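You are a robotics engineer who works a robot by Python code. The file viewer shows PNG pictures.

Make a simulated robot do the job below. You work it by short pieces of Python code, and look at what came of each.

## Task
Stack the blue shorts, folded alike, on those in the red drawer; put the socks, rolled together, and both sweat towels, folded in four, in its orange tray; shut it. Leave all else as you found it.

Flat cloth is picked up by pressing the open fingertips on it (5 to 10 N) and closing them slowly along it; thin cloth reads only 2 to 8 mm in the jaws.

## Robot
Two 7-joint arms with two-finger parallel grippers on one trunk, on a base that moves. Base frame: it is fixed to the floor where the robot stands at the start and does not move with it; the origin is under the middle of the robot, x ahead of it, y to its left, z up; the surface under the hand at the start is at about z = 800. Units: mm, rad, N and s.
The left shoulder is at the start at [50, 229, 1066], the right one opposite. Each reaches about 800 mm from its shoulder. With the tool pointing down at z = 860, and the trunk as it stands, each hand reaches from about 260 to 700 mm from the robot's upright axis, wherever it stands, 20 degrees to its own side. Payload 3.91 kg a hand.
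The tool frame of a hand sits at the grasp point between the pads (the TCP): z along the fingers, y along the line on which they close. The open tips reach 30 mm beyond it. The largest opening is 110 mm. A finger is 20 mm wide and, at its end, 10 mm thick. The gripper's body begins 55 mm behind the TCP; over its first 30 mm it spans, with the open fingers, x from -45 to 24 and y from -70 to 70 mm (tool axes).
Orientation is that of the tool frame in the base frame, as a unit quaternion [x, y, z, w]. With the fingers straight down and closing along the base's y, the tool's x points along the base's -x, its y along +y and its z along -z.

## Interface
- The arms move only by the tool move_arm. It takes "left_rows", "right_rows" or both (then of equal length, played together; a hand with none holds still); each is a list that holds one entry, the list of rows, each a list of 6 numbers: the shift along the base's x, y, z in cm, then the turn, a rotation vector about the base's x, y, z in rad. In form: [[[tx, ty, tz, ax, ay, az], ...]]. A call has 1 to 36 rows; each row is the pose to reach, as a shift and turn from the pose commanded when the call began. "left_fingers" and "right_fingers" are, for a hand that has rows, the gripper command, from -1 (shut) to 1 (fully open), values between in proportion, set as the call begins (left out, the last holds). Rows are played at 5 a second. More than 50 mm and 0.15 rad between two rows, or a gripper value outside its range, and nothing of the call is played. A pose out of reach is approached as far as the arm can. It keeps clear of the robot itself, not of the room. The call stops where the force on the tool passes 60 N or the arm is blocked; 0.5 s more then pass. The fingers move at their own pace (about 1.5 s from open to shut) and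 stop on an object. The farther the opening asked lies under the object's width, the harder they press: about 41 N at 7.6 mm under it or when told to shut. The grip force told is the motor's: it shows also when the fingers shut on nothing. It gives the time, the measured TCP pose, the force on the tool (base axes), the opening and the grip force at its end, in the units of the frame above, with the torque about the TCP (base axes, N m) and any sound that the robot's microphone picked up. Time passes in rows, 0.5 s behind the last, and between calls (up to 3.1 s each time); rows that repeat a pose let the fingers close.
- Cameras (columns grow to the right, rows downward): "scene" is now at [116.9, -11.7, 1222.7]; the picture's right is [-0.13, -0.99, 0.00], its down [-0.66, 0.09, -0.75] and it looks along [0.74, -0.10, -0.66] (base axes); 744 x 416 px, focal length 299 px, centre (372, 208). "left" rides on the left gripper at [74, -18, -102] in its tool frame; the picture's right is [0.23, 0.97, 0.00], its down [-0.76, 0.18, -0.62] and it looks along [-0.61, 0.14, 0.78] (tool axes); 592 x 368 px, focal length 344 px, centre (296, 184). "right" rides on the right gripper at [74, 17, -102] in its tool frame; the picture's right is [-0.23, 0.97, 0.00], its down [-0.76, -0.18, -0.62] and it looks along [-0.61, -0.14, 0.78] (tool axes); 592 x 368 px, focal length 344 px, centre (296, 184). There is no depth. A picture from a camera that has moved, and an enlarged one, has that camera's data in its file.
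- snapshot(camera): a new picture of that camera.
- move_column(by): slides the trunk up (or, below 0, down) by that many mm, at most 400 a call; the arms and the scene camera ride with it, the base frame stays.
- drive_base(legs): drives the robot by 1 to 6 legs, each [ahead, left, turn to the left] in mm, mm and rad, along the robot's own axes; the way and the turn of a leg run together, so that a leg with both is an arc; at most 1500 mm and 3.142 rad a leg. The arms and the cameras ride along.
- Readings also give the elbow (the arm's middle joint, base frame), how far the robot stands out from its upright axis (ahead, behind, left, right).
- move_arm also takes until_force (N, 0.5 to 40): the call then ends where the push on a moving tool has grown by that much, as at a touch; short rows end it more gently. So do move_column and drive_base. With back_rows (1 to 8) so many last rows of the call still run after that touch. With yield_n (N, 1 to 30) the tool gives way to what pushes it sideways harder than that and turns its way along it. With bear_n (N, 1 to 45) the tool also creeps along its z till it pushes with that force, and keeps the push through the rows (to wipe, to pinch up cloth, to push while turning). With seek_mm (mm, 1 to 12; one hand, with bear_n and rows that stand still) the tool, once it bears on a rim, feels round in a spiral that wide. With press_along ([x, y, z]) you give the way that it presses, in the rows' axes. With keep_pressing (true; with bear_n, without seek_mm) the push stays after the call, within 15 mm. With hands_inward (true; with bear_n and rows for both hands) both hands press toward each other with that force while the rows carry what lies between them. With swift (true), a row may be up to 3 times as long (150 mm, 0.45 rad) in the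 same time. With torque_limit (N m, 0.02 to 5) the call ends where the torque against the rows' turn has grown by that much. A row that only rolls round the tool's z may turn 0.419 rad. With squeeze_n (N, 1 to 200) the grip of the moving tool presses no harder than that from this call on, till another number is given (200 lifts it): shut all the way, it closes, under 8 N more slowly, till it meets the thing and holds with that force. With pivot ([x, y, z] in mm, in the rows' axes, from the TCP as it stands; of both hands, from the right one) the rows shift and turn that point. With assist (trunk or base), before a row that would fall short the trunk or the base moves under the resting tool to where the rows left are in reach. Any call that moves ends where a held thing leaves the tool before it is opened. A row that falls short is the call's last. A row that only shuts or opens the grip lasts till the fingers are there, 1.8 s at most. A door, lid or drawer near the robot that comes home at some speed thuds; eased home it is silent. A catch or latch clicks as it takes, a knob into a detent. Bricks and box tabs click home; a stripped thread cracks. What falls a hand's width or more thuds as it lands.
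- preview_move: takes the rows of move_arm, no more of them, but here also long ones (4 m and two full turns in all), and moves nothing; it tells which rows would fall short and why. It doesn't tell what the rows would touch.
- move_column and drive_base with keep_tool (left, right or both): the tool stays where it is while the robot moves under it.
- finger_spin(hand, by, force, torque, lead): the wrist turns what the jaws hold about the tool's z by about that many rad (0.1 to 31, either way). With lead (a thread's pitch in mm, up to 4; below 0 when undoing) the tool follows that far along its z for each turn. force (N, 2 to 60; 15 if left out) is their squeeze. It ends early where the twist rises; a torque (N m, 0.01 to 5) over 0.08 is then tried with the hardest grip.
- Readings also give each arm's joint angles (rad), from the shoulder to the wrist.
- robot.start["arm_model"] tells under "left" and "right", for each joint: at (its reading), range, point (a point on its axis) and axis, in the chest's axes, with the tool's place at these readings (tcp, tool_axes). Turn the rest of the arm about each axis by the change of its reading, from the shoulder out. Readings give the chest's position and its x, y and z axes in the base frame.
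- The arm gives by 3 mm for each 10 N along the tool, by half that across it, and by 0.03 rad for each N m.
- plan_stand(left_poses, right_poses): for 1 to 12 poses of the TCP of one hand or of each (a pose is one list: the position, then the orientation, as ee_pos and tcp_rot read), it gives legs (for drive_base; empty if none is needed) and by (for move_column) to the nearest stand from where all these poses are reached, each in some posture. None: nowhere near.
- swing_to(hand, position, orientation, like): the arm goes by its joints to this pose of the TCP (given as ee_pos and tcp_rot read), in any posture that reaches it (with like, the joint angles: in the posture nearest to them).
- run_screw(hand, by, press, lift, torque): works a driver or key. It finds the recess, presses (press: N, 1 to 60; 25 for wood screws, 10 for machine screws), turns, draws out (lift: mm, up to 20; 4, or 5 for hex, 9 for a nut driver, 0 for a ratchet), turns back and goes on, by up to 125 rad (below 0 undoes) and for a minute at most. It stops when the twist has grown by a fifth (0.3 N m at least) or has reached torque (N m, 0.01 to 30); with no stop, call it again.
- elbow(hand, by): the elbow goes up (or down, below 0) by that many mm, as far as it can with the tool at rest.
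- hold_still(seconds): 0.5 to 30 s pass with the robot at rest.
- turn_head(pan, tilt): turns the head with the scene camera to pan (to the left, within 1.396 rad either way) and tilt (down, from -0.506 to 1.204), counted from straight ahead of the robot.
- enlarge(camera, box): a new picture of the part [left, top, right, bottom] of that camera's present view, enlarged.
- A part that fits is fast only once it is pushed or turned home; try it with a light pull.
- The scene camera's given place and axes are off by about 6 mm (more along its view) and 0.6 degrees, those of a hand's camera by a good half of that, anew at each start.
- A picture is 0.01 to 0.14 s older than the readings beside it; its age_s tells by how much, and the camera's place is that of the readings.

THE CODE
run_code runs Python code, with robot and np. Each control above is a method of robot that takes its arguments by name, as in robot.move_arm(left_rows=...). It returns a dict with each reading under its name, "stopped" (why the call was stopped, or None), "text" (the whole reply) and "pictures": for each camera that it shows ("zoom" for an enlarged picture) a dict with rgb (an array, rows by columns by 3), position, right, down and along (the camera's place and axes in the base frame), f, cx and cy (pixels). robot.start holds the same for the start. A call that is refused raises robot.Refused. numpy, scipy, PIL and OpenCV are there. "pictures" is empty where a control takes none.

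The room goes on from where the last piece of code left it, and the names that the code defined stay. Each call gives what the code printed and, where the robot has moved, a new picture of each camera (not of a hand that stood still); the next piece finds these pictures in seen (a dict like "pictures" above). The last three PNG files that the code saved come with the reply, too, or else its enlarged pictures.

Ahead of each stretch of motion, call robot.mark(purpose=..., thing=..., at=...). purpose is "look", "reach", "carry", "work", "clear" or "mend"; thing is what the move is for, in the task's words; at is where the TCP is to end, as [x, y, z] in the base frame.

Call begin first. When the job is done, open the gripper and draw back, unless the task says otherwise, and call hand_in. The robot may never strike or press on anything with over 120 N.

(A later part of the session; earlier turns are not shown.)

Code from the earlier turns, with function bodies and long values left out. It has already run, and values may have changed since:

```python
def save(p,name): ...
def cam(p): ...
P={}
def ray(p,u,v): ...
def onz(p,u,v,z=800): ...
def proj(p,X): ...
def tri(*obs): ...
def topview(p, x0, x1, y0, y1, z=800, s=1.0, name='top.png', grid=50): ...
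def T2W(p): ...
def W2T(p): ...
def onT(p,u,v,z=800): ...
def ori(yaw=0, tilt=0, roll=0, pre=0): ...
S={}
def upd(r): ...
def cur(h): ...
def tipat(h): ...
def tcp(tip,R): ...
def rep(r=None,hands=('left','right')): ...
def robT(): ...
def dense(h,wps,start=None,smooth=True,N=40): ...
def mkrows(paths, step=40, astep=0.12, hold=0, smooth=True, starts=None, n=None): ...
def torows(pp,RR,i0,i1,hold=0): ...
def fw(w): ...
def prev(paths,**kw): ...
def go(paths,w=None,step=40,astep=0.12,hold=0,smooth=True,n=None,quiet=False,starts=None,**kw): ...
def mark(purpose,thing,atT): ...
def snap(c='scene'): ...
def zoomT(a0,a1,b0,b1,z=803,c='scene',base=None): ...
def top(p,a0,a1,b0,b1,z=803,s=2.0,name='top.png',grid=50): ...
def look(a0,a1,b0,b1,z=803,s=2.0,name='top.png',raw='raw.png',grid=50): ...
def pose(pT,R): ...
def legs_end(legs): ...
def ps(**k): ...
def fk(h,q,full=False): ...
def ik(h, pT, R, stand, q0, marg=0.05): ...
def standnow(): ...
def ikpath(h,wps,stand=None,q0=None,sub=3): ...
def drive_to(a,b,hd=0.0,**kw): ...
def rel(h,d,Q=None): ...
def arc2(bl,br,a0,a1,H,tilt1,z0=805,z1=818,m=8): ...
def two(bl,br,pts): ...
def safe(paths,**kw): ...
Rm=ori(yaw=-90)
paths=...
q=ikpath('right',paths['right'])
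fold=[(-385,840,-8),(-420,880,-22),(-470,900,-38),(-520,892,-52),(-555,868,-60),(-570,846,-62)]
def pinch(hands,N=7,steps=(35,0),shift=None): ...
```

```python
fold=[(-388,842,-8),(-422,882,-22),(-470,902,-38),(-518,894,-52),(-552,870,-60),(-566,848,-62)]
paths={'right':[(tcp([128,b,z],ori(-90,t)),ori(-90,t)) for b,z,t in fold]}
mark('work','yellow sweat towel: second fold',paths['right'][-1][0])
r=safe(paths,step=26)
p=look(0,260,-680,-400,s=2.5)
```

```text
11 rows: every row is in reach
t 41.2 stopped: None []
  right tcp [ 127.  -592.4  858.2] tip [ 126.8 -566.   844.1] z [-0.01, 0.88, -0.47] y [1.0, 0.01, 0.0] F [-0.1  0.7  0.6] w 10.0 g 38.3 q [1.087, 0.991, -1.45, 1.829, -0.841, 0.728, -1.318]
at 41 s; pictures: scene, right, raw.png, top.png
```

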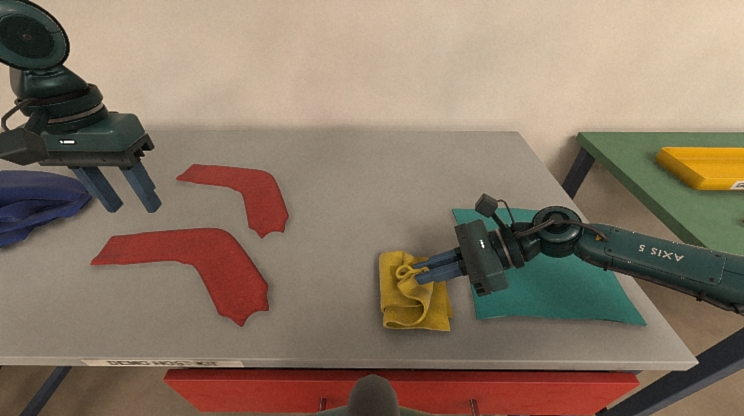

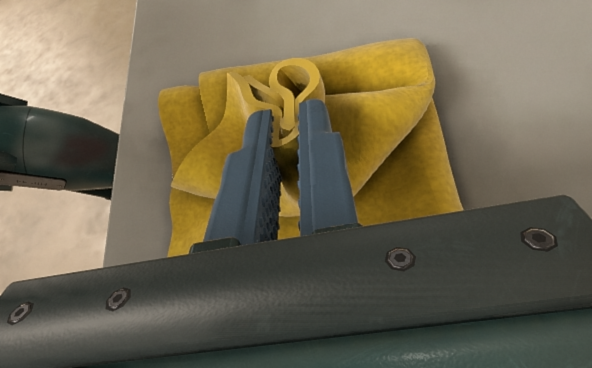

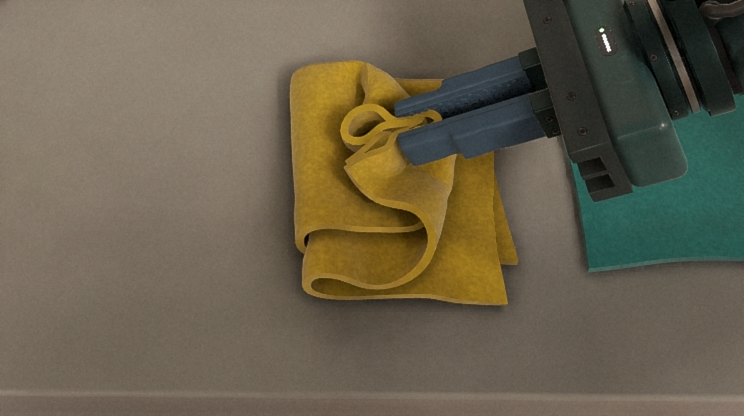

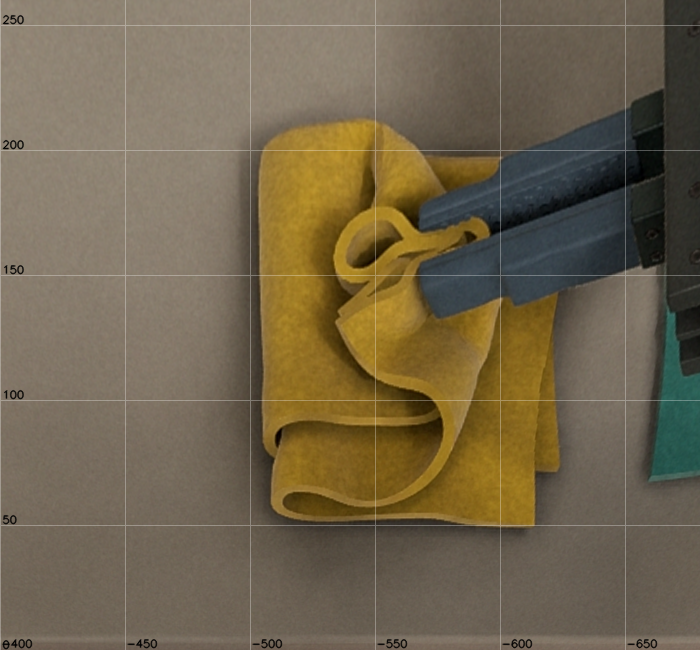

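```python
fold=[(-568,858,-74),(-572,864,-86)]
paths={'right':[(tcp([128,b,z],ori(-90,t)),ori(-90,t)) for b,z,t in fold]}
ikpath('right',paths['right'])
mark('work','yellow sweat towel: second fold',paths['right'][-1][0])
r=safe(paths,step=26)
p=look(0,260,-680,-400,s=2.5)
```

```text
right [ 128. -597.  866.] err 0.0 0.000 [0.9, 0.99, -1.28, 1.77, -0.59, 0.78, -1.59] elbow [ -94. -969.  989.]
right [ 128. -602.  866.] err 0.0 0.000 [0.73, 0.95, -1.15, 1.67, -0.39, 0.89, -1.82] elbow [-107. -961.  960.]
4 rows: every row is in reach
t 42.3 stopped: None []
  right tcp [ 127.4 -602.7  866.3] tip [ 127.5 -572.8  864.3] z [0.0, 1.0, -0.07] y [1.0, -0.0, 0.0] F [-0.3  0.3 -0.2] w 10.0 g 37.3 q [0.749, 0.956, -1.185, 1.679, -0.358, 0.876, -1.85]
at 42 s; pictures: scene, right, raw.png, top.png
```

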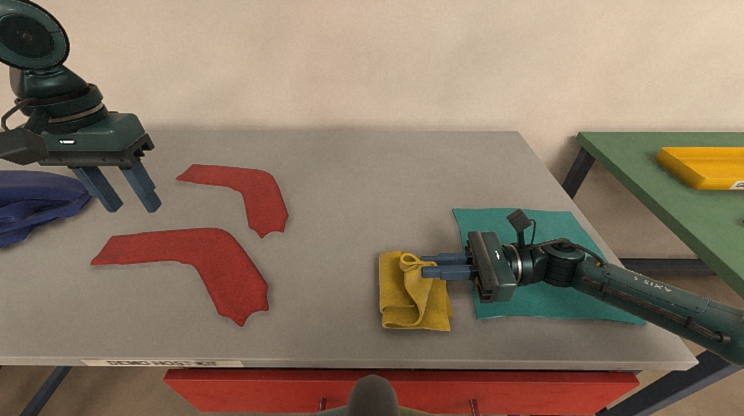

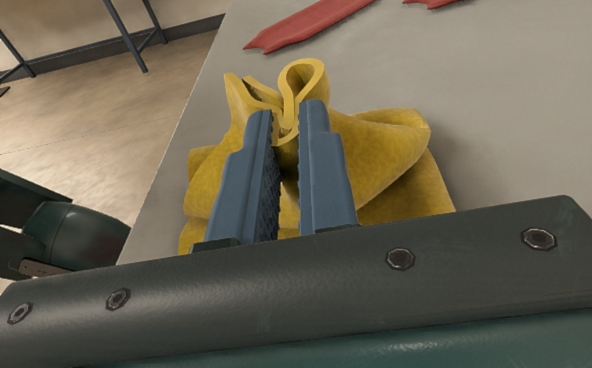

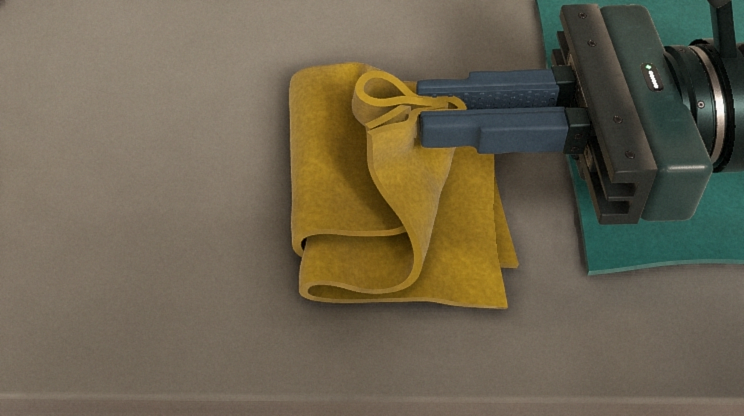

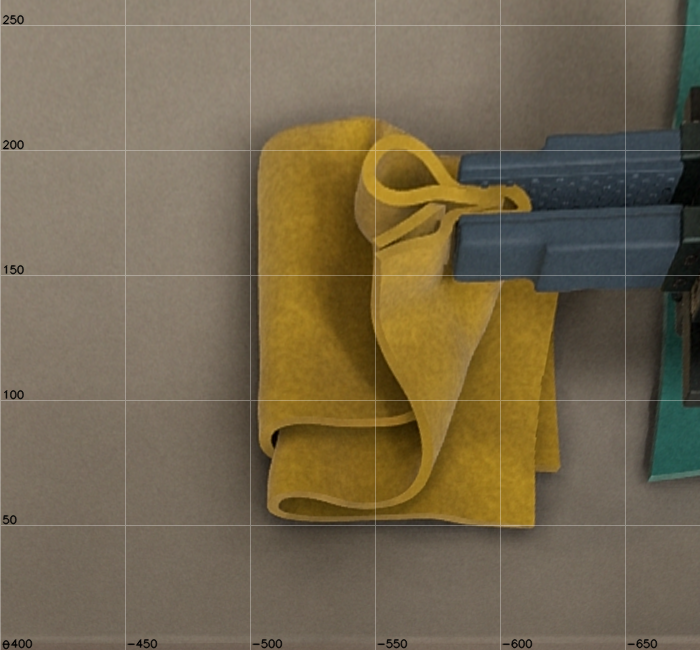

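```python
pts=[(-585,864,-86),(-640,880,-78),(-680,935,-45)]
paths={'right':[(tcp([128,b,z],ori(-90,t)),ori(-90,t)) for b,z,t in pts]}
mark('clear','yellow sweat towel',paths['right'][-1][0])
r=safe(paths,w={'right':60},step=[13,30,40],astep=0.14)
p=look(0,260,-680,-400,s=2.5)
```

```text
7 rows: every row is in reach
t 44.2 stopped: None []
  right tcp [ 128.6 -700.3  956. ] tip [ 128.5 -679.2  934.7] z [-0.0, 0.7, -0.71] y [1.0, -0.0, -0.01] F [-0.   0.2  0. ] w 59.5 g 0.1 q [1.288, 1.208, -1.258, 1.89, -1.009, 1.182, -1.005]
at 44 s; pictures: scene, right, raw.png, top.png
```

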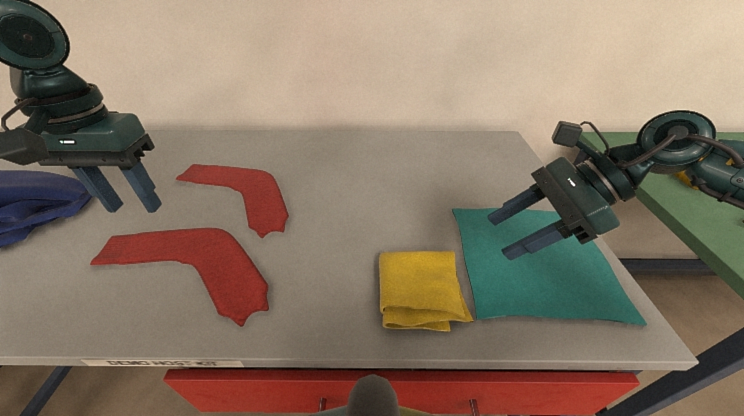

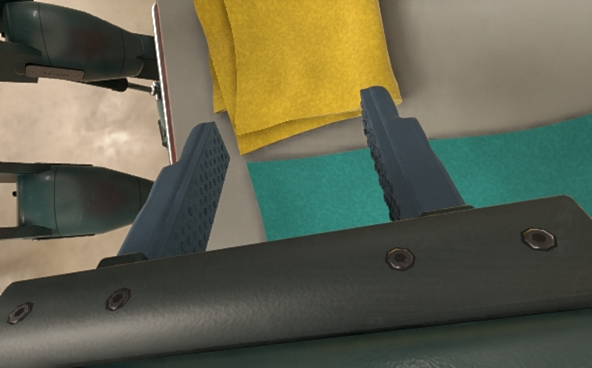

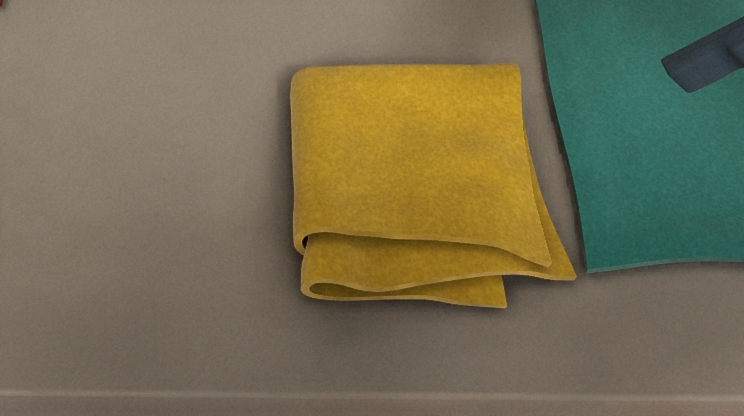

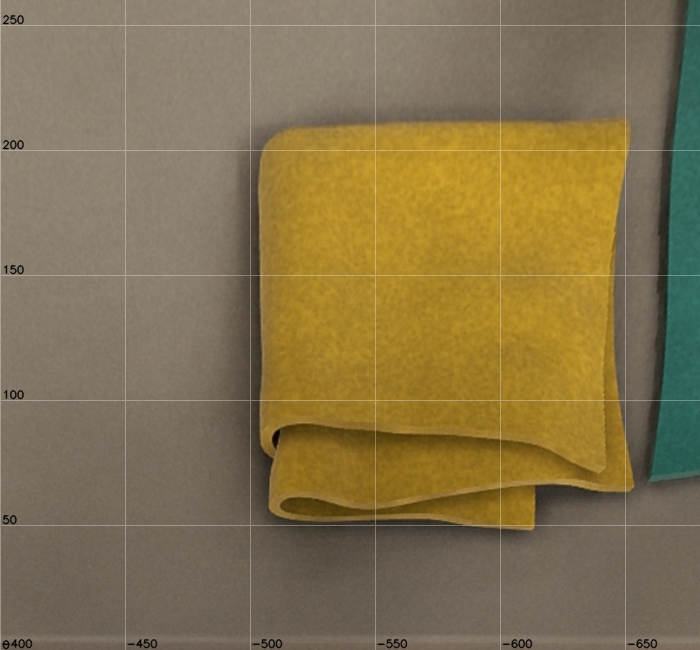

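```python
P['r3']=seen['right']
R=ori()
for a in (260,325,360):
    print(a,ps(left_poses=[pose([a,-710,830],R)],right_poses=[pose([a,-905,830],R)]),ps(left_poses=[pose([a,-810,830],R)],right_poses=[pose([a,-1005,830],R)]))
z=robot.enlarge(camera='right',box=[0,0,240,260])
for uv in [(150,205),(20,200),(0,200),(150,40),(0,30)]:
    print(uv,[onT(P['r3'],*uv,z_) for z_ in (100,300,500,600)])
print(S['stands out'])
```

```text
260 ((array([-219.4, -717.1]), np.float64(0.005)), -100.0) ((array([-219.4, -717.1]), np.float64(0.005)), -100.0)
325 ((array([-219.4, -717.1]), np.float64(0.005)), -100.0) None
360 ((array([-219.4, -717.1]), np.float64(0.005)), -100.0) None
(150, 205) [array([-461.1, -582. ,  100. ]), array([-337.2, -610.2,  300. ]), array([-213.3, -638.4,  500. ]), array([-151.4, -652.5,  600. ])]
(20, 200) [array([-924.2, -484.4,  100. ]), array([-705.9, -532.5,  300. ]), array([-487.6, -580.6,  500. ]), array([-378.4, -604.7,  600. ])]
(0, 200) [array([-1001.8,  -470.7,   100. ]), array([-767.7, -521.6,  300. ]), array([-533.5, -572.5,  500. ]), array([-416.4, -598. ,  600. ])]
(150, 40) [array([-394.7,  -48.6,  100. ]), array([-284.3, -185.6,  300. ]), array([-174. , -322.6,  500. ]), array([-118.8, -391.1,  600. ])]
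(0, 30) [array([-957.8,  136.2,  100. ]), array([-732.6,  -38.5,  300. ]), array([-507.4, -213.2,  500. ]), array([-394.8, -300.5,  600. ])]
[480.0, 300.0, 570.0, 580.0]
at 44 s; pictures: scene, 107_zoom.png
```

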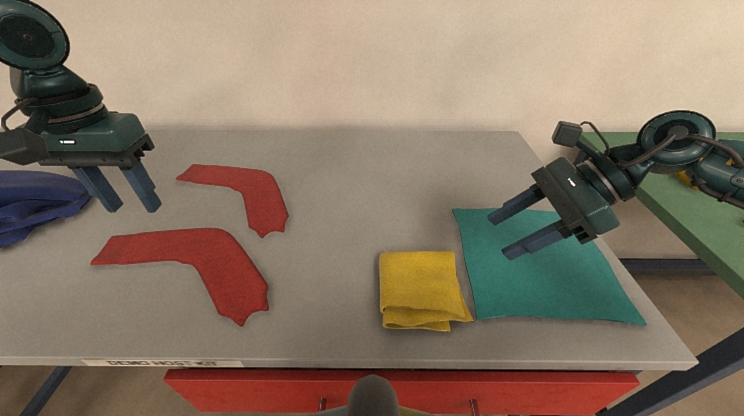

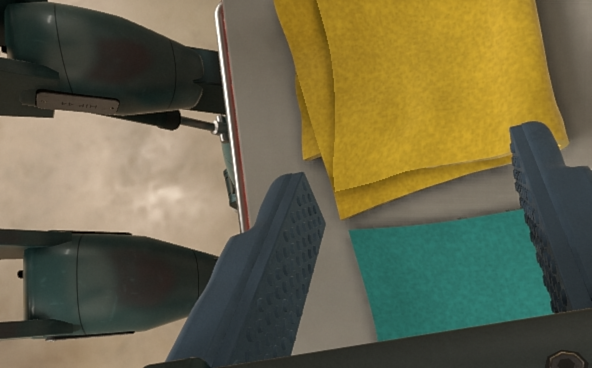

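```python
mark('reach','teal sweat towel',[128,-1005,956])
r=drive_to(-295,-798,0); rep(r)
p=look(0,400,-1000,-480)
```

```text
leg [  -0.2 -305.5   -0. ] -> (array([-294.4, -798.6]), np.float64(0.0033625504257494276)) None [480.0, 300.0, 560.0, 580.0]
t 47.2 stopped: None []
  left tcp [ 137.3 -455.9 1010.1] tip [ 137.2 -455.8  980.1] z [-0.0, 0.0, -1.0] y [0.0, 1.0, 0.0] F [ 0.2 -0.4  0.1] w 45.0 g 0.1 q [2.271, 1.103, -2.138, 1.801, 1.874, -1.581, 0.609]
  right tcp [  127.5 -1007.5   955.9] tip [ 127.6 -986.3  934.7] z [0.0, 0.71, -0.71] y [1.0, -0.01, -0.01] F [ 0.1 -0.2  0. ] w 59.5 g 0.0 q [1.286, 1.208, -1.258, 1.888, -1.005, 1.18, -1.011]
at 47 s; pictures: scene, right, left, raw.png, top.png
```

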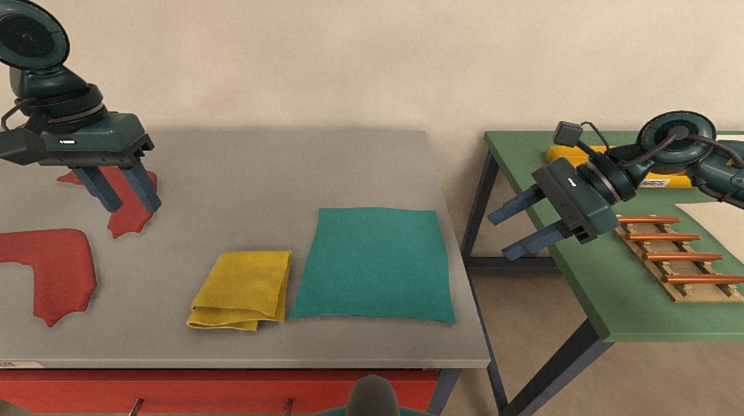

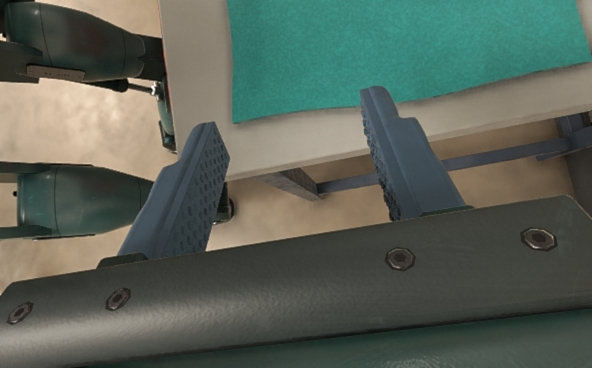

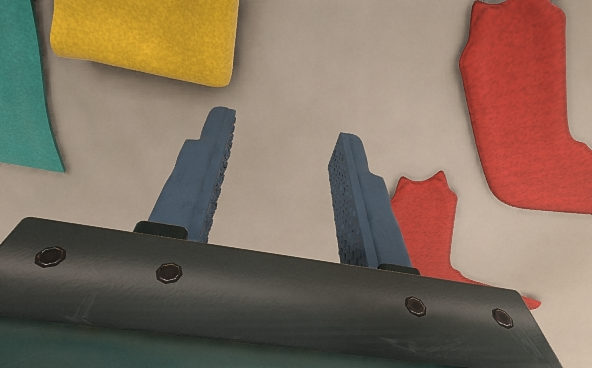

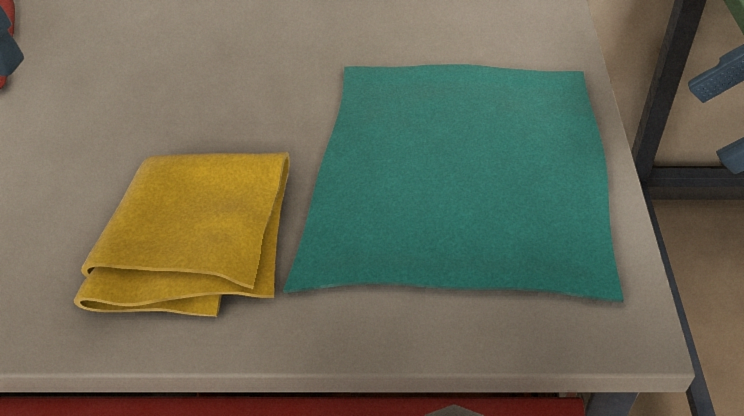

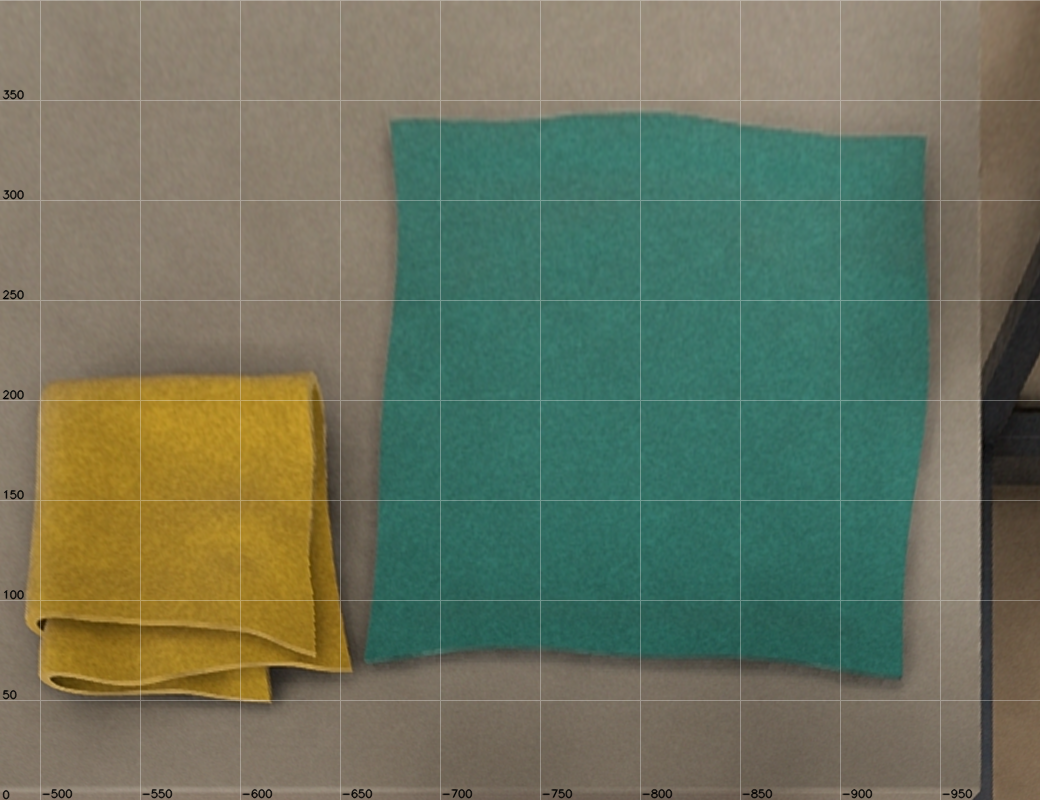

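```python
R=ori(yaw=-2)
mark('reach','teal sweat towel, far corners',[335,-703,834])
paths={'left':[([270,-650,925],R),([333,-702,858],R),([335,-703,841],R)],'right':[([245,-950,925],ori(-30,-10)),([319,-913,858],R),([321,-911,841],R)]}
r=safe(paths,w={'left':40,'right':40},step=[42,35,14],astep=0.14)
p=zoomT(290,380,-980,-640)
```

```text
14 rows: every row is in reach
t 50.4 stopped: None []
  left tcp [ 335.1 -701.6  840.1] tip [ 335.  -701.6  810.1] z [-0.0, -0.0, -1.0] y [0.04, 1.0, -0.0] F [-0.2 -0.2  0. ] w 40.0 g 0.1 q [1.562, 0.01, -1.998, 0.527, 1.943, -1.354, 0.443]
  right tcp [ 321.4 -909.1  840.5] tip [ 321.3 -909.   810.5] z [-0.0, 0.0, -1.0] y [0.03, 1.0, 0.0] F [ 0.4 -0.   0.3] w 39.5 g 0.1 q [1.438, 0.169, -1.539, 0.75, -1.663, 1.482, -2.527]
at 50 s; pictures: scene, right, left, 116_zoom.png
```

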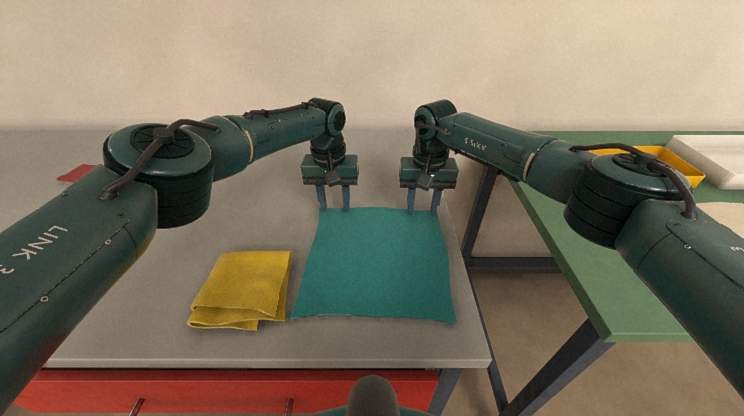

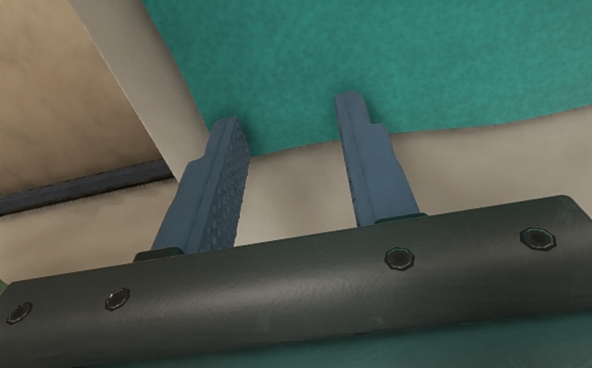

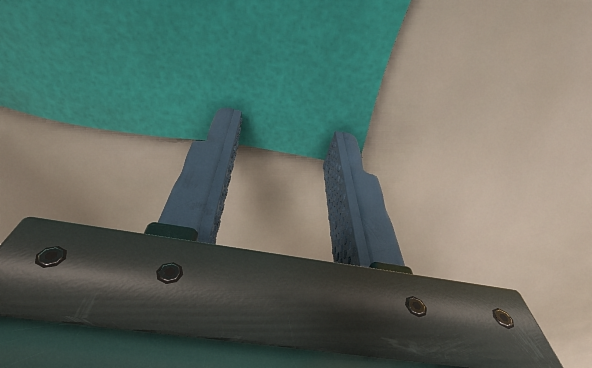

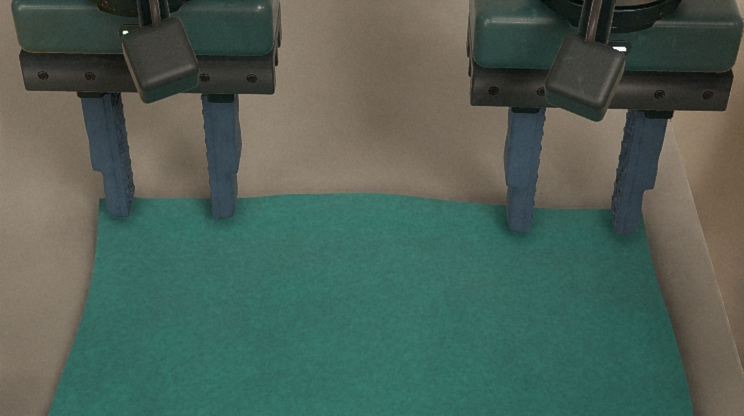

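```python
r=go({'left':[([335,-703,837],R)],'right':[([321,-910,837],R)]},step=6,hold=4,bear_n=7)
mark('work','teal sweat towel: pinch the far corners',[335,-718,834])
r=pinch(['left','right'],7,(20,0),{'left':[0,-7.5,0],'right':[0,7.5,0]})
assert 2<S['left_gripper_width']<9 and 2<S['right_gripper_width']<9
L=[];Rr=[]
for s,a,z,t in [(0.1,316,838,6),(0.3,280,878,20),(0.55,222,902,38),(0.8,168,896,53),(0.95,134,868,60),(1,120,842,62)]:
    Q=ori(-2,t)
    L.append((tcp([a+7*(1-s),-717+6*s,z],Q),Q)); Rr.append((tcp([a-7*(1-s),-896+6*s,z],Q),Q))
paths={'left':L,'right':Rr}
mark('work','teal sweat towel: first fold',L[-1][0])
r=safe(paths,step=26)
p=look(0,360,-980,-620)
```

```text
t 51.6 stopped: None []
  left tcp [ 335.3 -702.7  834.8] tip [ 335.5 -702.7  804.8] z [0.01, 0.0, -1.0] y [0.04, 1.0, 0.0] F [0.8 0.8 6.9] w 40.0 g 0.5 q [1.548, 0.002, -1.997, 0.515, 1.932, -1.342, 0.443]
  right tcp [ 320.5 -909.9  833.9] tip [ 320.6 -910.   803.9] z [0.0, -0.0, -1.0] y [0.03, 1.0, -0.0] F [-0.1 -0.5  6.8] w 39.5 g 0.1 q [1.428, 0.166, -1.546, 0.747, -1.672, 1.468, -2.525]
t 53.9 stopped: None []
  left tcp [ 335.1 -717.8  834.8] tip [ 335.2 -717.8  804.8] z [0.0, 0.0, -1.0] y [0.03, 1.0, 0.0] F [-0.1 -0.   8.4] w 4.0 g 40.9 q [1.531, -0.051, -1.983, 0.447, 1.927, -1.36, 0.436]
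  right tcp [ 320.4 -895.2  834.1] tip [ 320.7 -895.3  804.1] z [0.01, -0.01, -1.0] y [0.04, 1.0, -0.0] F [0.8 0.2 6.2] w 4.5 g 14.1 q [1.429, 0.129, -1.55, 0.724, -1.676, 1.464, -2.505]
12 rows: every row is in reach
t 56.7 stopped: None []
  left tcp [  92.  -712.9  852.4] tip [ 118.4 -714.2  838.3] z [0.88, -0.04, -0.47] y [0.04, 1.0, -0.01] F [ 0.2 -5.9  0.4] w 4.0 g 41.5 q [1.66, 0.276, -2.351, 2.361, 0.204, -1.731, 2.367]
  right tcp [  93.3 -888.6  851.9] tip [ 119.7 -889.1  837.7] z [0.88, -0.02, -0.47] y [0.02, 1.0, 0.01] F [-0.1  5.1 -0.1] w 4.5 g 13.5 q [1.681, 0.251, -2.363, 2.353, -2.871, 1.756, -0.716]
at 57 s; pictures: scene, right, left, raw.png, top.png
```

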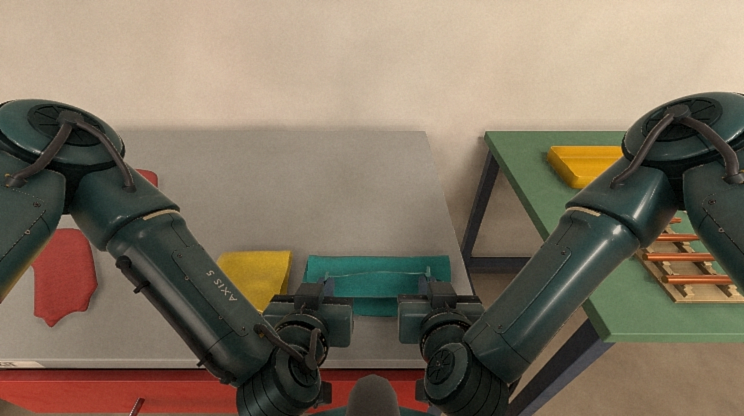

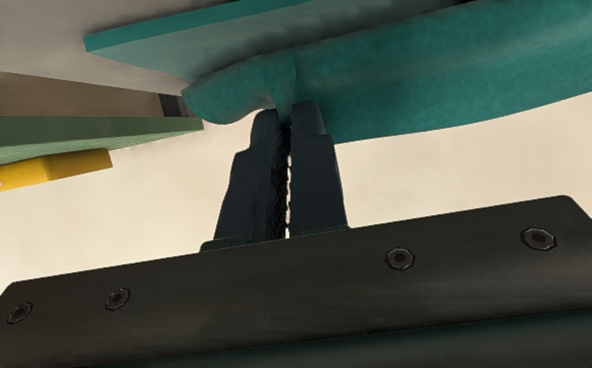

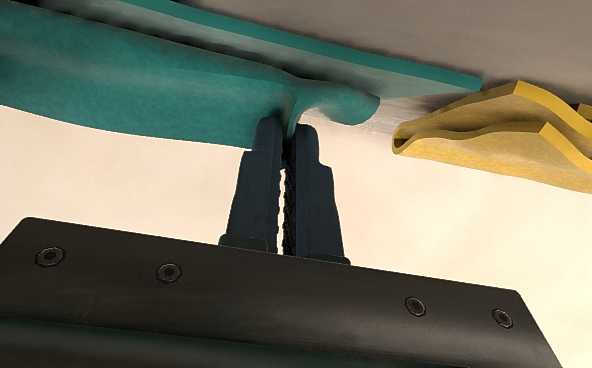

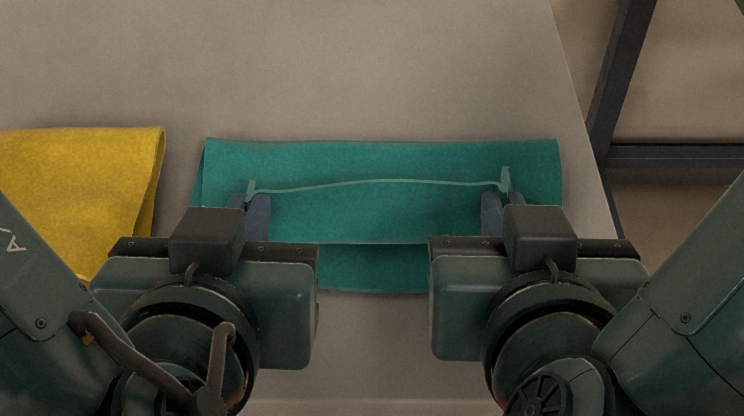

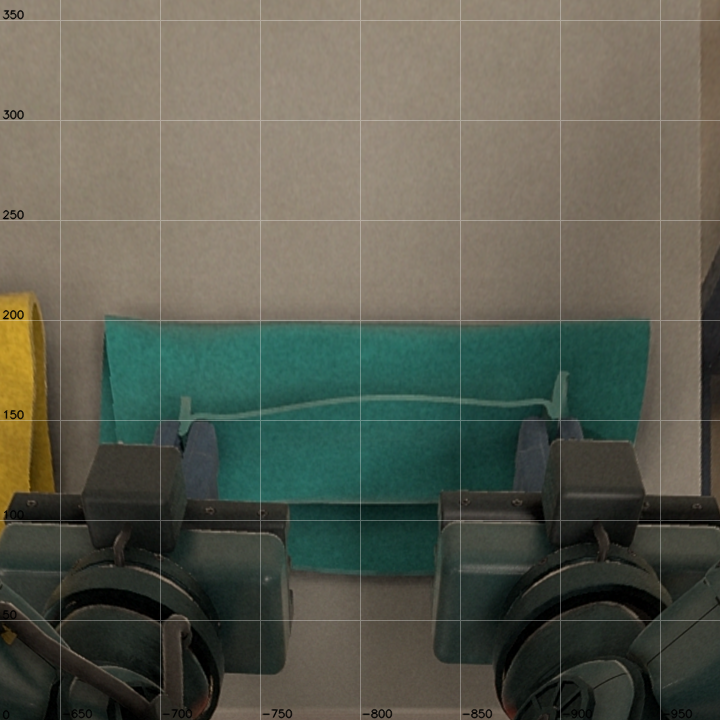

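```python
def W(a,b,z,*o,**k):
    Q=ori(*o,**k); return (tcp([a,b,z],Q),Q)
paths={'left':[W(110,-705,845,-2,60),W(100,-675,880,-2,42),W(110,-620,925,0,15)],
       'right':[W(110,-898,845,-2,60),W(100,-922,880,-2,42),W(110,-940,925,-10,15)]}
mark('clear','teal sweat towel',paths['left'][-1][0])
r=safe(paths,w={'left':45,'right':70},step=[11,30,40],astep=0.13)
p=look(0,360,-980,-620)
```

```text
8 rows: every row is in reach
t 58.9 stopped: None []
  left tcp [ 103.6 -617.2  953.8] tip [ 111.3 -617.   924.8] z [0.25, 0.01, -0.97] y [0.01, 1.0, 0.01] F [-0.2 -0.2  0.1] w 45.2 g 0.0 q [2.182, 0.826, -2.121, 2.225, 1.588, -1.208, 1.326]
  right tcp [ 102.9 -939.8  954. ] tip [ 110.4 -941.4  925. ] z [0.25, -0.05, -0.97] y [0.17, 0.99, -0.01] F [0.2 0.  0.3] w 70.0 g 0.0 q [2.087, 0.691, -2.002, 2.182, -1.559, 1.295, -1.531]
at 59 s; pictures: scene, right, left, raw.png, top.png
```

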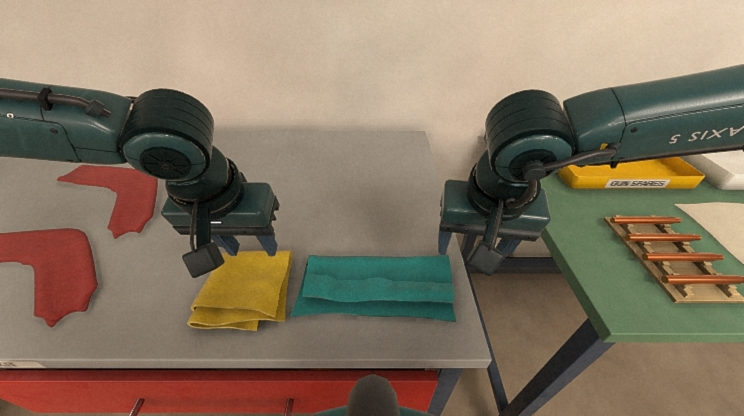

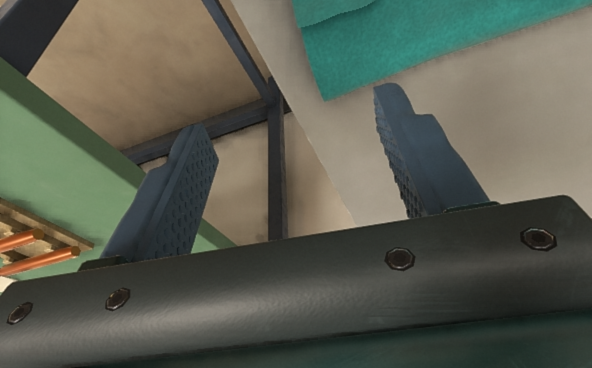

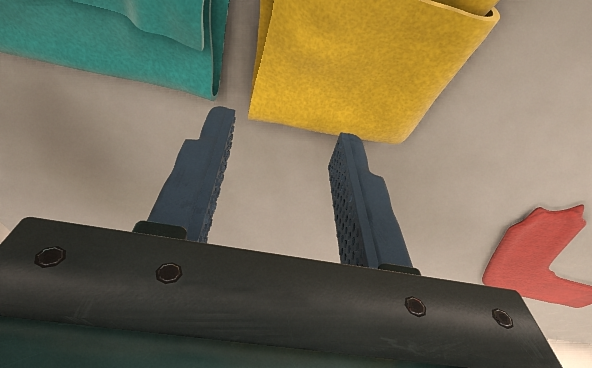

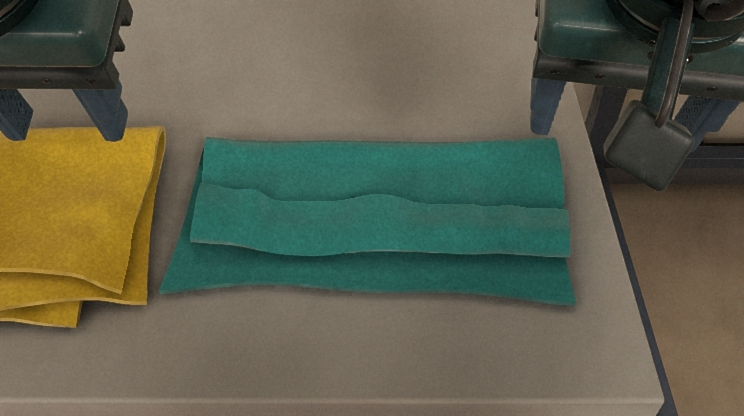

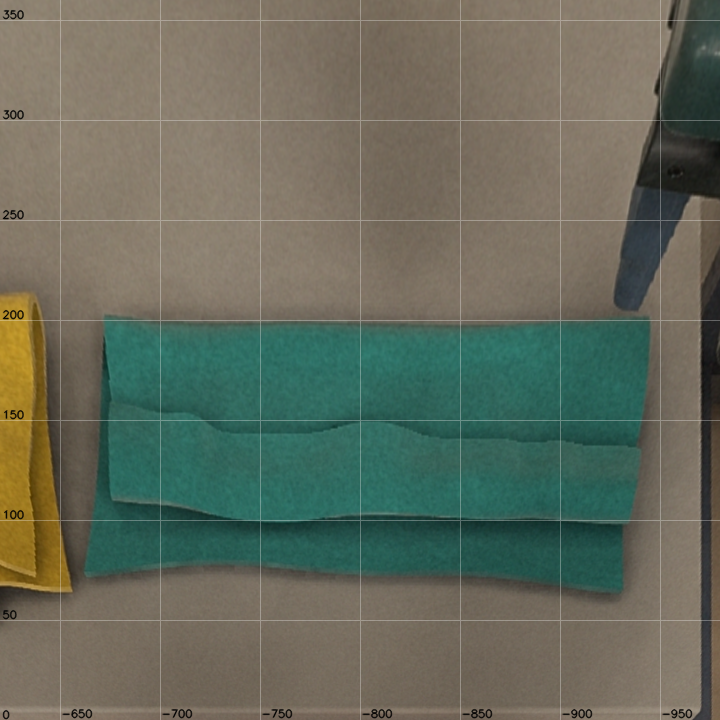

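```python
P['l4']=seen['left'];P['r4']=seen['right'];P['z4']=p
z=robot.enlarge(camera='left',box=[110,0,270,100]);P['zl4']=z['pictures']['zoom']
z=robot.enlarge(camera='scene',box=[280,250,380,320]);P['z4a']=z['pictures']['zoom']
z=robot.enlarge(camera='scene',box=[370,250,470,325]);P['z4b']=z['pictures']['zoom']
X,e=tri((P['l4'],203,51),(p,201,184));print(W2T(X),e)
X,e=tri((P['l4'],214,99),(p,206,139));print(W2T(X),e)
```

```text
[ 153.9 -678.3  814.5] [array([ 1. , -5.1]), array([ 0.6, -4.9])]
[ 204.2 -671.8  804.3] [array([ 0.2, -4.5]), array([-0.3, -4.7])]
at 59 s; pictures: 131_zoom.png, 132_zoom.png, 133_zoom.png
```

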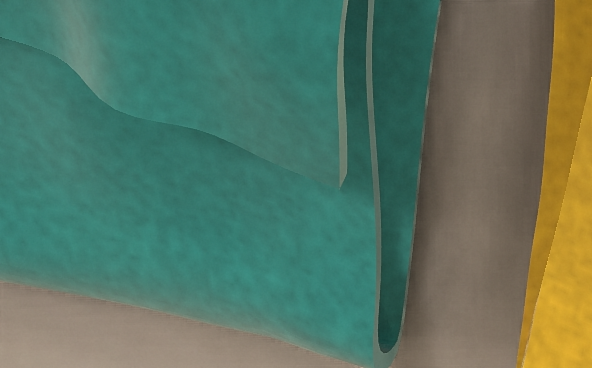

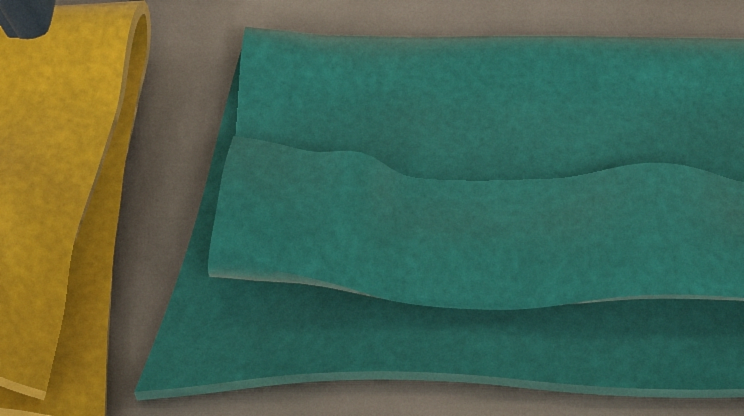

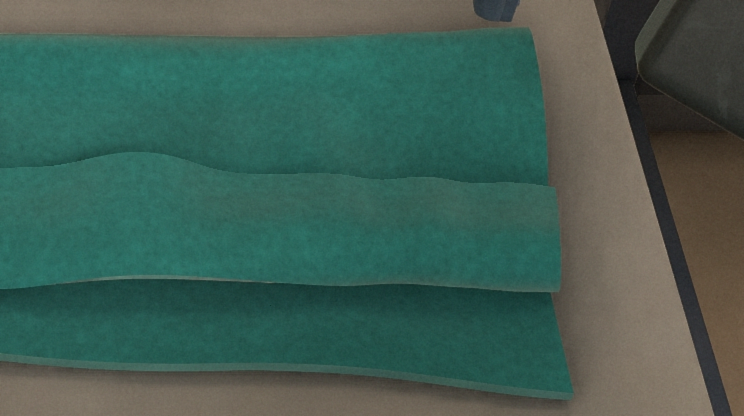

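```python
paths={'left':[W(160,-705,860,-2,0),W(170,-716,813,-2,0)],
       'right':[W(155,-895,860,-2,0),W(165,-887,812,-2,0)]}
mark('mend','teal sweat towel: brush the hem open',[105,-716,840])
r=safe(paths,step=[35,20])
paths={'left':[W(150,-716,811,-2,0),W(104,-716,811.5,-2,0)],
       'right':[W(145,-887,810,-2,0),W(100,-887,810.5,-2,0)]}
r=safe(paths,step=12)
p=look(0,360,-980,-620)
```

```text
6 rows: every row is in reach
t 60.6 stopped: None []
  left tcp [ 169.9 -716.   841.9] tip [ 170.  -715.8  811.9] z [0.0, 0.01, -1.0] y [0.03, 1.0, 0.01] F [ 0.  -0.2  0. ] w 45.2 g 0.0 q [1.789, 0.37, -2.079, 1.641, 1.756, -1.143, 1.15]
  right tcp [ 164.5 -886.5  842. ] tip [ 164.6 -886.7  812. ] z [0.0, -0.01, -1.0] y [0.04, 1.0, -0.01] F [0.2 0.1 0.3] w 70.0 g 0.0 q [1.754, 0.422, -2.026, 1.677, -1.438, 1.185, -1.909]
6 rows: every row is in reach
t 62.8 stopped: None []
  left tcp [ 104.2 -716.8  842.2] tip [ 104.3 -716.9  812.2] z [0.0, -0.0, -1.0] y [0.04, 1.0, -0.0] F [ 0.  -0.2  0.1] w 45.2 g 0.0 q [1.843, 0.421, -2.112, 1.913, 1.676, -1.089, 1.36]
  right tcp [ 100.5 -887.3  840.9] tip [ 100.4 -887.3  810.9] z [-0.0, 0.0, -1.0] y [0.03, 1.0, 0.0] F [ 0.2 -0.1  0.5] w 70.0 g 0.0 q [1.792, 0.482, -2.058, 1.936, -1.511, 1.145, -1.726]
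at 63 s; pictures: scene, right, left, raw.png, top.png
```

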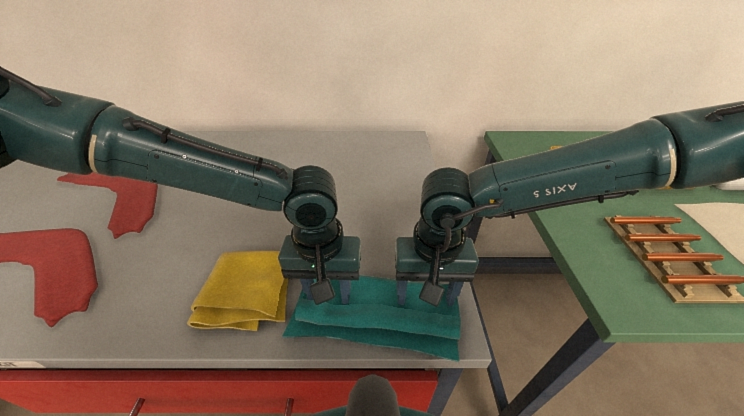

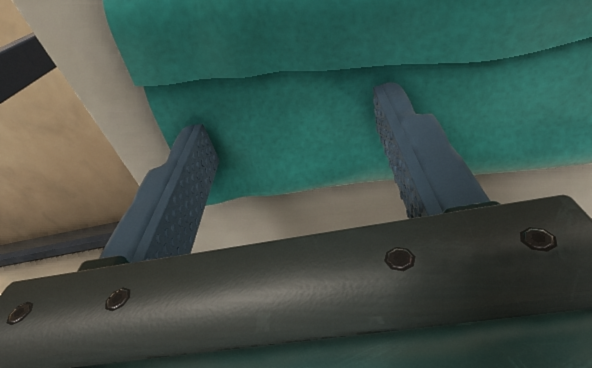

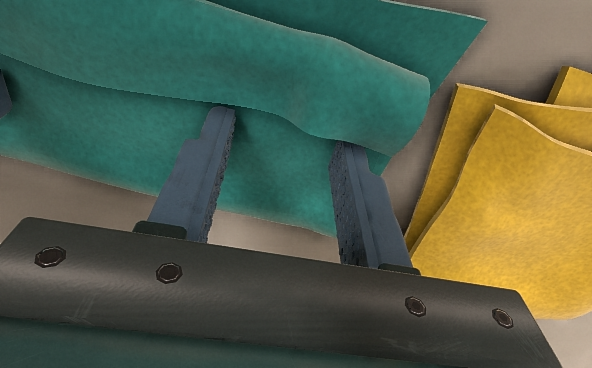

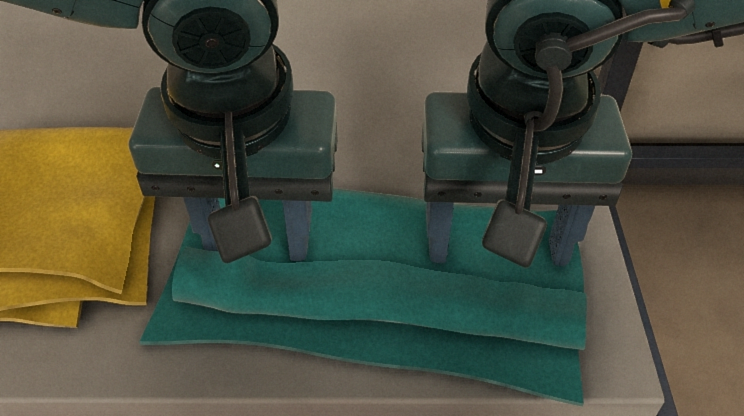

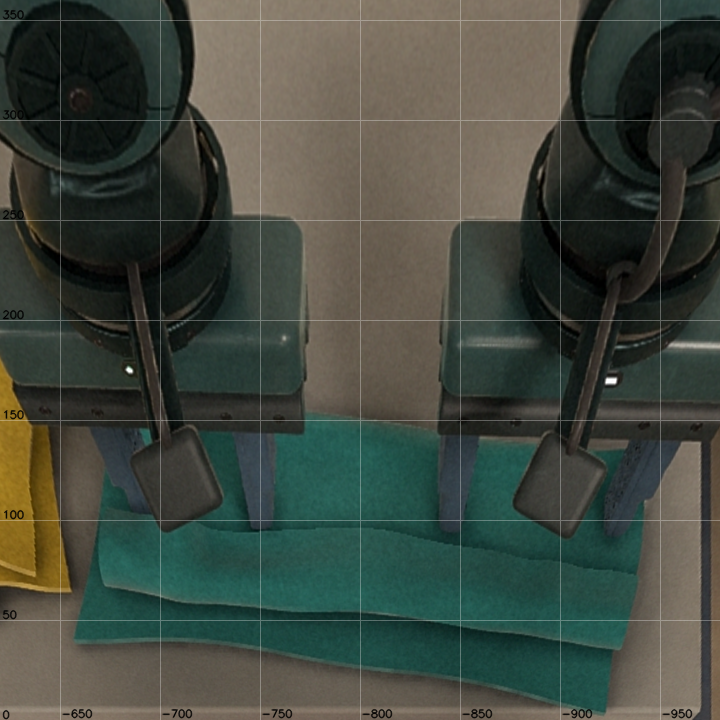

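```python
P['l5']=seen['left'];P['r5']=seen['right']
for uv in [(5,159),(150,195),(245,213),(330,232)]: print('L',onT(P['l5'],*uv,809))
for uv in [(215,204),(300,191),(385,180),(590,162),(143,88),(168,160)]: print('R',onT(P['r5'],*uv,809))
print('L side',onT(P['l5'],383,160,809),onT(P['l5'],430,80,812))
```

```text
L [ 146.5 -848.6  809. ]
L [ 156.6 -782.4  809. ]
L [ 160.  -733.1  809. ]
L [ 165.6 -684.7  809. ]
R [ 132.5 -940.   809. ]
R [ 135.2 -894.9  809. ]
R [ 139.1 -852.6  809. ]
R [ 152.9 -757.6  809. ]
R [  66.2 -943.4  809. ]
R [ 101.  -950.5  809. ]
L side [ 113.  -672.3  809. ] [  71.3 -668.5  812. ]
at 63 s; pictures: none, as the robot has not moved
```

```python
paths={'left':[W(112,-714,826,-3,0),W(145,-706,828,-6,0),W(149,-705,812,-6,0)],
       'right':[W(103,-890,826,-3,0),W(119,-907,828,-6,0),W(121,-909,812,-6,0)]}
mark('mend','teal sweat towel: take it by the crease',[149,-705,838])
r=safe(paths,w={'left':40,'right':40},step=[16,25,16])
r=go({'left':[rel('left',[0,0,-3])],'right':[rel('right',[0,0,-3])]},step=6,hold=4,bear_n=7)
r=pinch(['left','right'],7,(22,0),{'left':[-0.8,-7.5,0],'right':[0.8,7.5,0]})
assert 3<S['left_gripper_width']<16 and 3<S['right_gripper_width']<16
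paths={'left':[W(140,-717,860,-4,-8),W(110,-710,930,0,-15),W(100,-708,975,0,-15)],
       'right':[W(122,-892,860,-4,-8),W(108,-886,930,0,-15),W(100,-884,975,0,-15)]}
mark('mend','teal sweat towel: let it hang',paths['left'][-1][0])
r=safe(paths,step=35)
z=robot.enlarge(camera='scene',box=[240,170,520,380])
```

```text
4 rows: every row is in reach
t 64.1 stopped: None []
  left tcp [ 148.5 -705.3  841.9] tip [ 148.3 -705.1  811.9] z [-0.01, 0.01, -1.0] y [0.1, 1.0, 0.01] F [-0.2 -0.2  0.6] w 39.8 g 0.1 q [1.819, 0.415, -2.103, 1.742, 1.745, -1.124, 1.127]
  right tcp [ 120.7 -909.2  841.9] tip [ 120.9 -909.2  811.9] z [0.01, 0.0, -1.0] y [0.11, 0.99, 0.0] F [0.4 0.4 1. ] w 40.0 g 0.1 q [1.794, 0.539, -2.061, 1.895, -1.503, 1.154, -1.742]
t 65.4 stopped: None []
  left tcp [ 148.5 -705.4  837.1] tip [ 148.5 -705.1  807.1] z [-0.0, 0.01, -1.0] y [0.1, 1.0, 0.01] F [-0.9  0.6  6.2] w 39.8 g 0.0 q [1.808, 0.412, -2.107, 1.737, 1.733, -1.117, 1.131]
  right tcp [ 120.6 -908.7  837.4] tip [ 120.9 -908.7  807.4] z [0.01, 0.0, -1.0] y [0.11, 0.99, 0.0] F [ 0.3 -0.4  7. ] w 40.0 g 0.5 q [1.784, 0.536, -2.065, 1.89, -1.515, 1.148, -1.738]
t 67.1 stopped: None []
  left tcp [ 147.4 -719.9  837.6] tip [ 147.6 -719.8  807.6] z [0.01, 0.01, -1.0] y [0.1, 1.0, 0.01] F [0.7 1.2 7.6] w 9.0 g 40.5 q [1.801, 0.375, -2.093, 1.728, 1.726, -1.119, 1.164]
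  right tcp [ 122.1 -893.6  837.8] tip [ 122.4 -893.5  807.8] z [0.01, 0.0, -1.0] y [0.11, 0.99, 0.0] F [ 0.1 -1.1  6.9] w 6.5 g 20.7 q [1.773, 0.49, -2.049, 1.866, -1.51, 1.152, -1.709]
5 rows: every row is in reach
t 69.4 stopped: None []
  left tcp [ 108.  -708.2 1000.4] tip [ 100.1 -708.3  971.5] z [-0.27, -0.0, -0.96] y [0.0, 1.0, -0.01] F [-0.1 -1.6 -0.2] w 7.5 g 35.1 q [2.019, 0.466, -1.888, 1.689, 2.203, -1.543, 1.107]
  right tcp [ 108.5 -884.7 1001.1] tip [ 100.6 -884.7  972.2] z [-0.26, 0.0, -0.96] y [-0.01, 1.0, 0.0] F [0.1 1.8 0.1] w 6.2 g 20.0 q [1.957, 0.478, -1.806, 1.686, -0.991, 1.595, -2.004]
at 70 s; pictures: scene, right, left, 148_zoom.png
```

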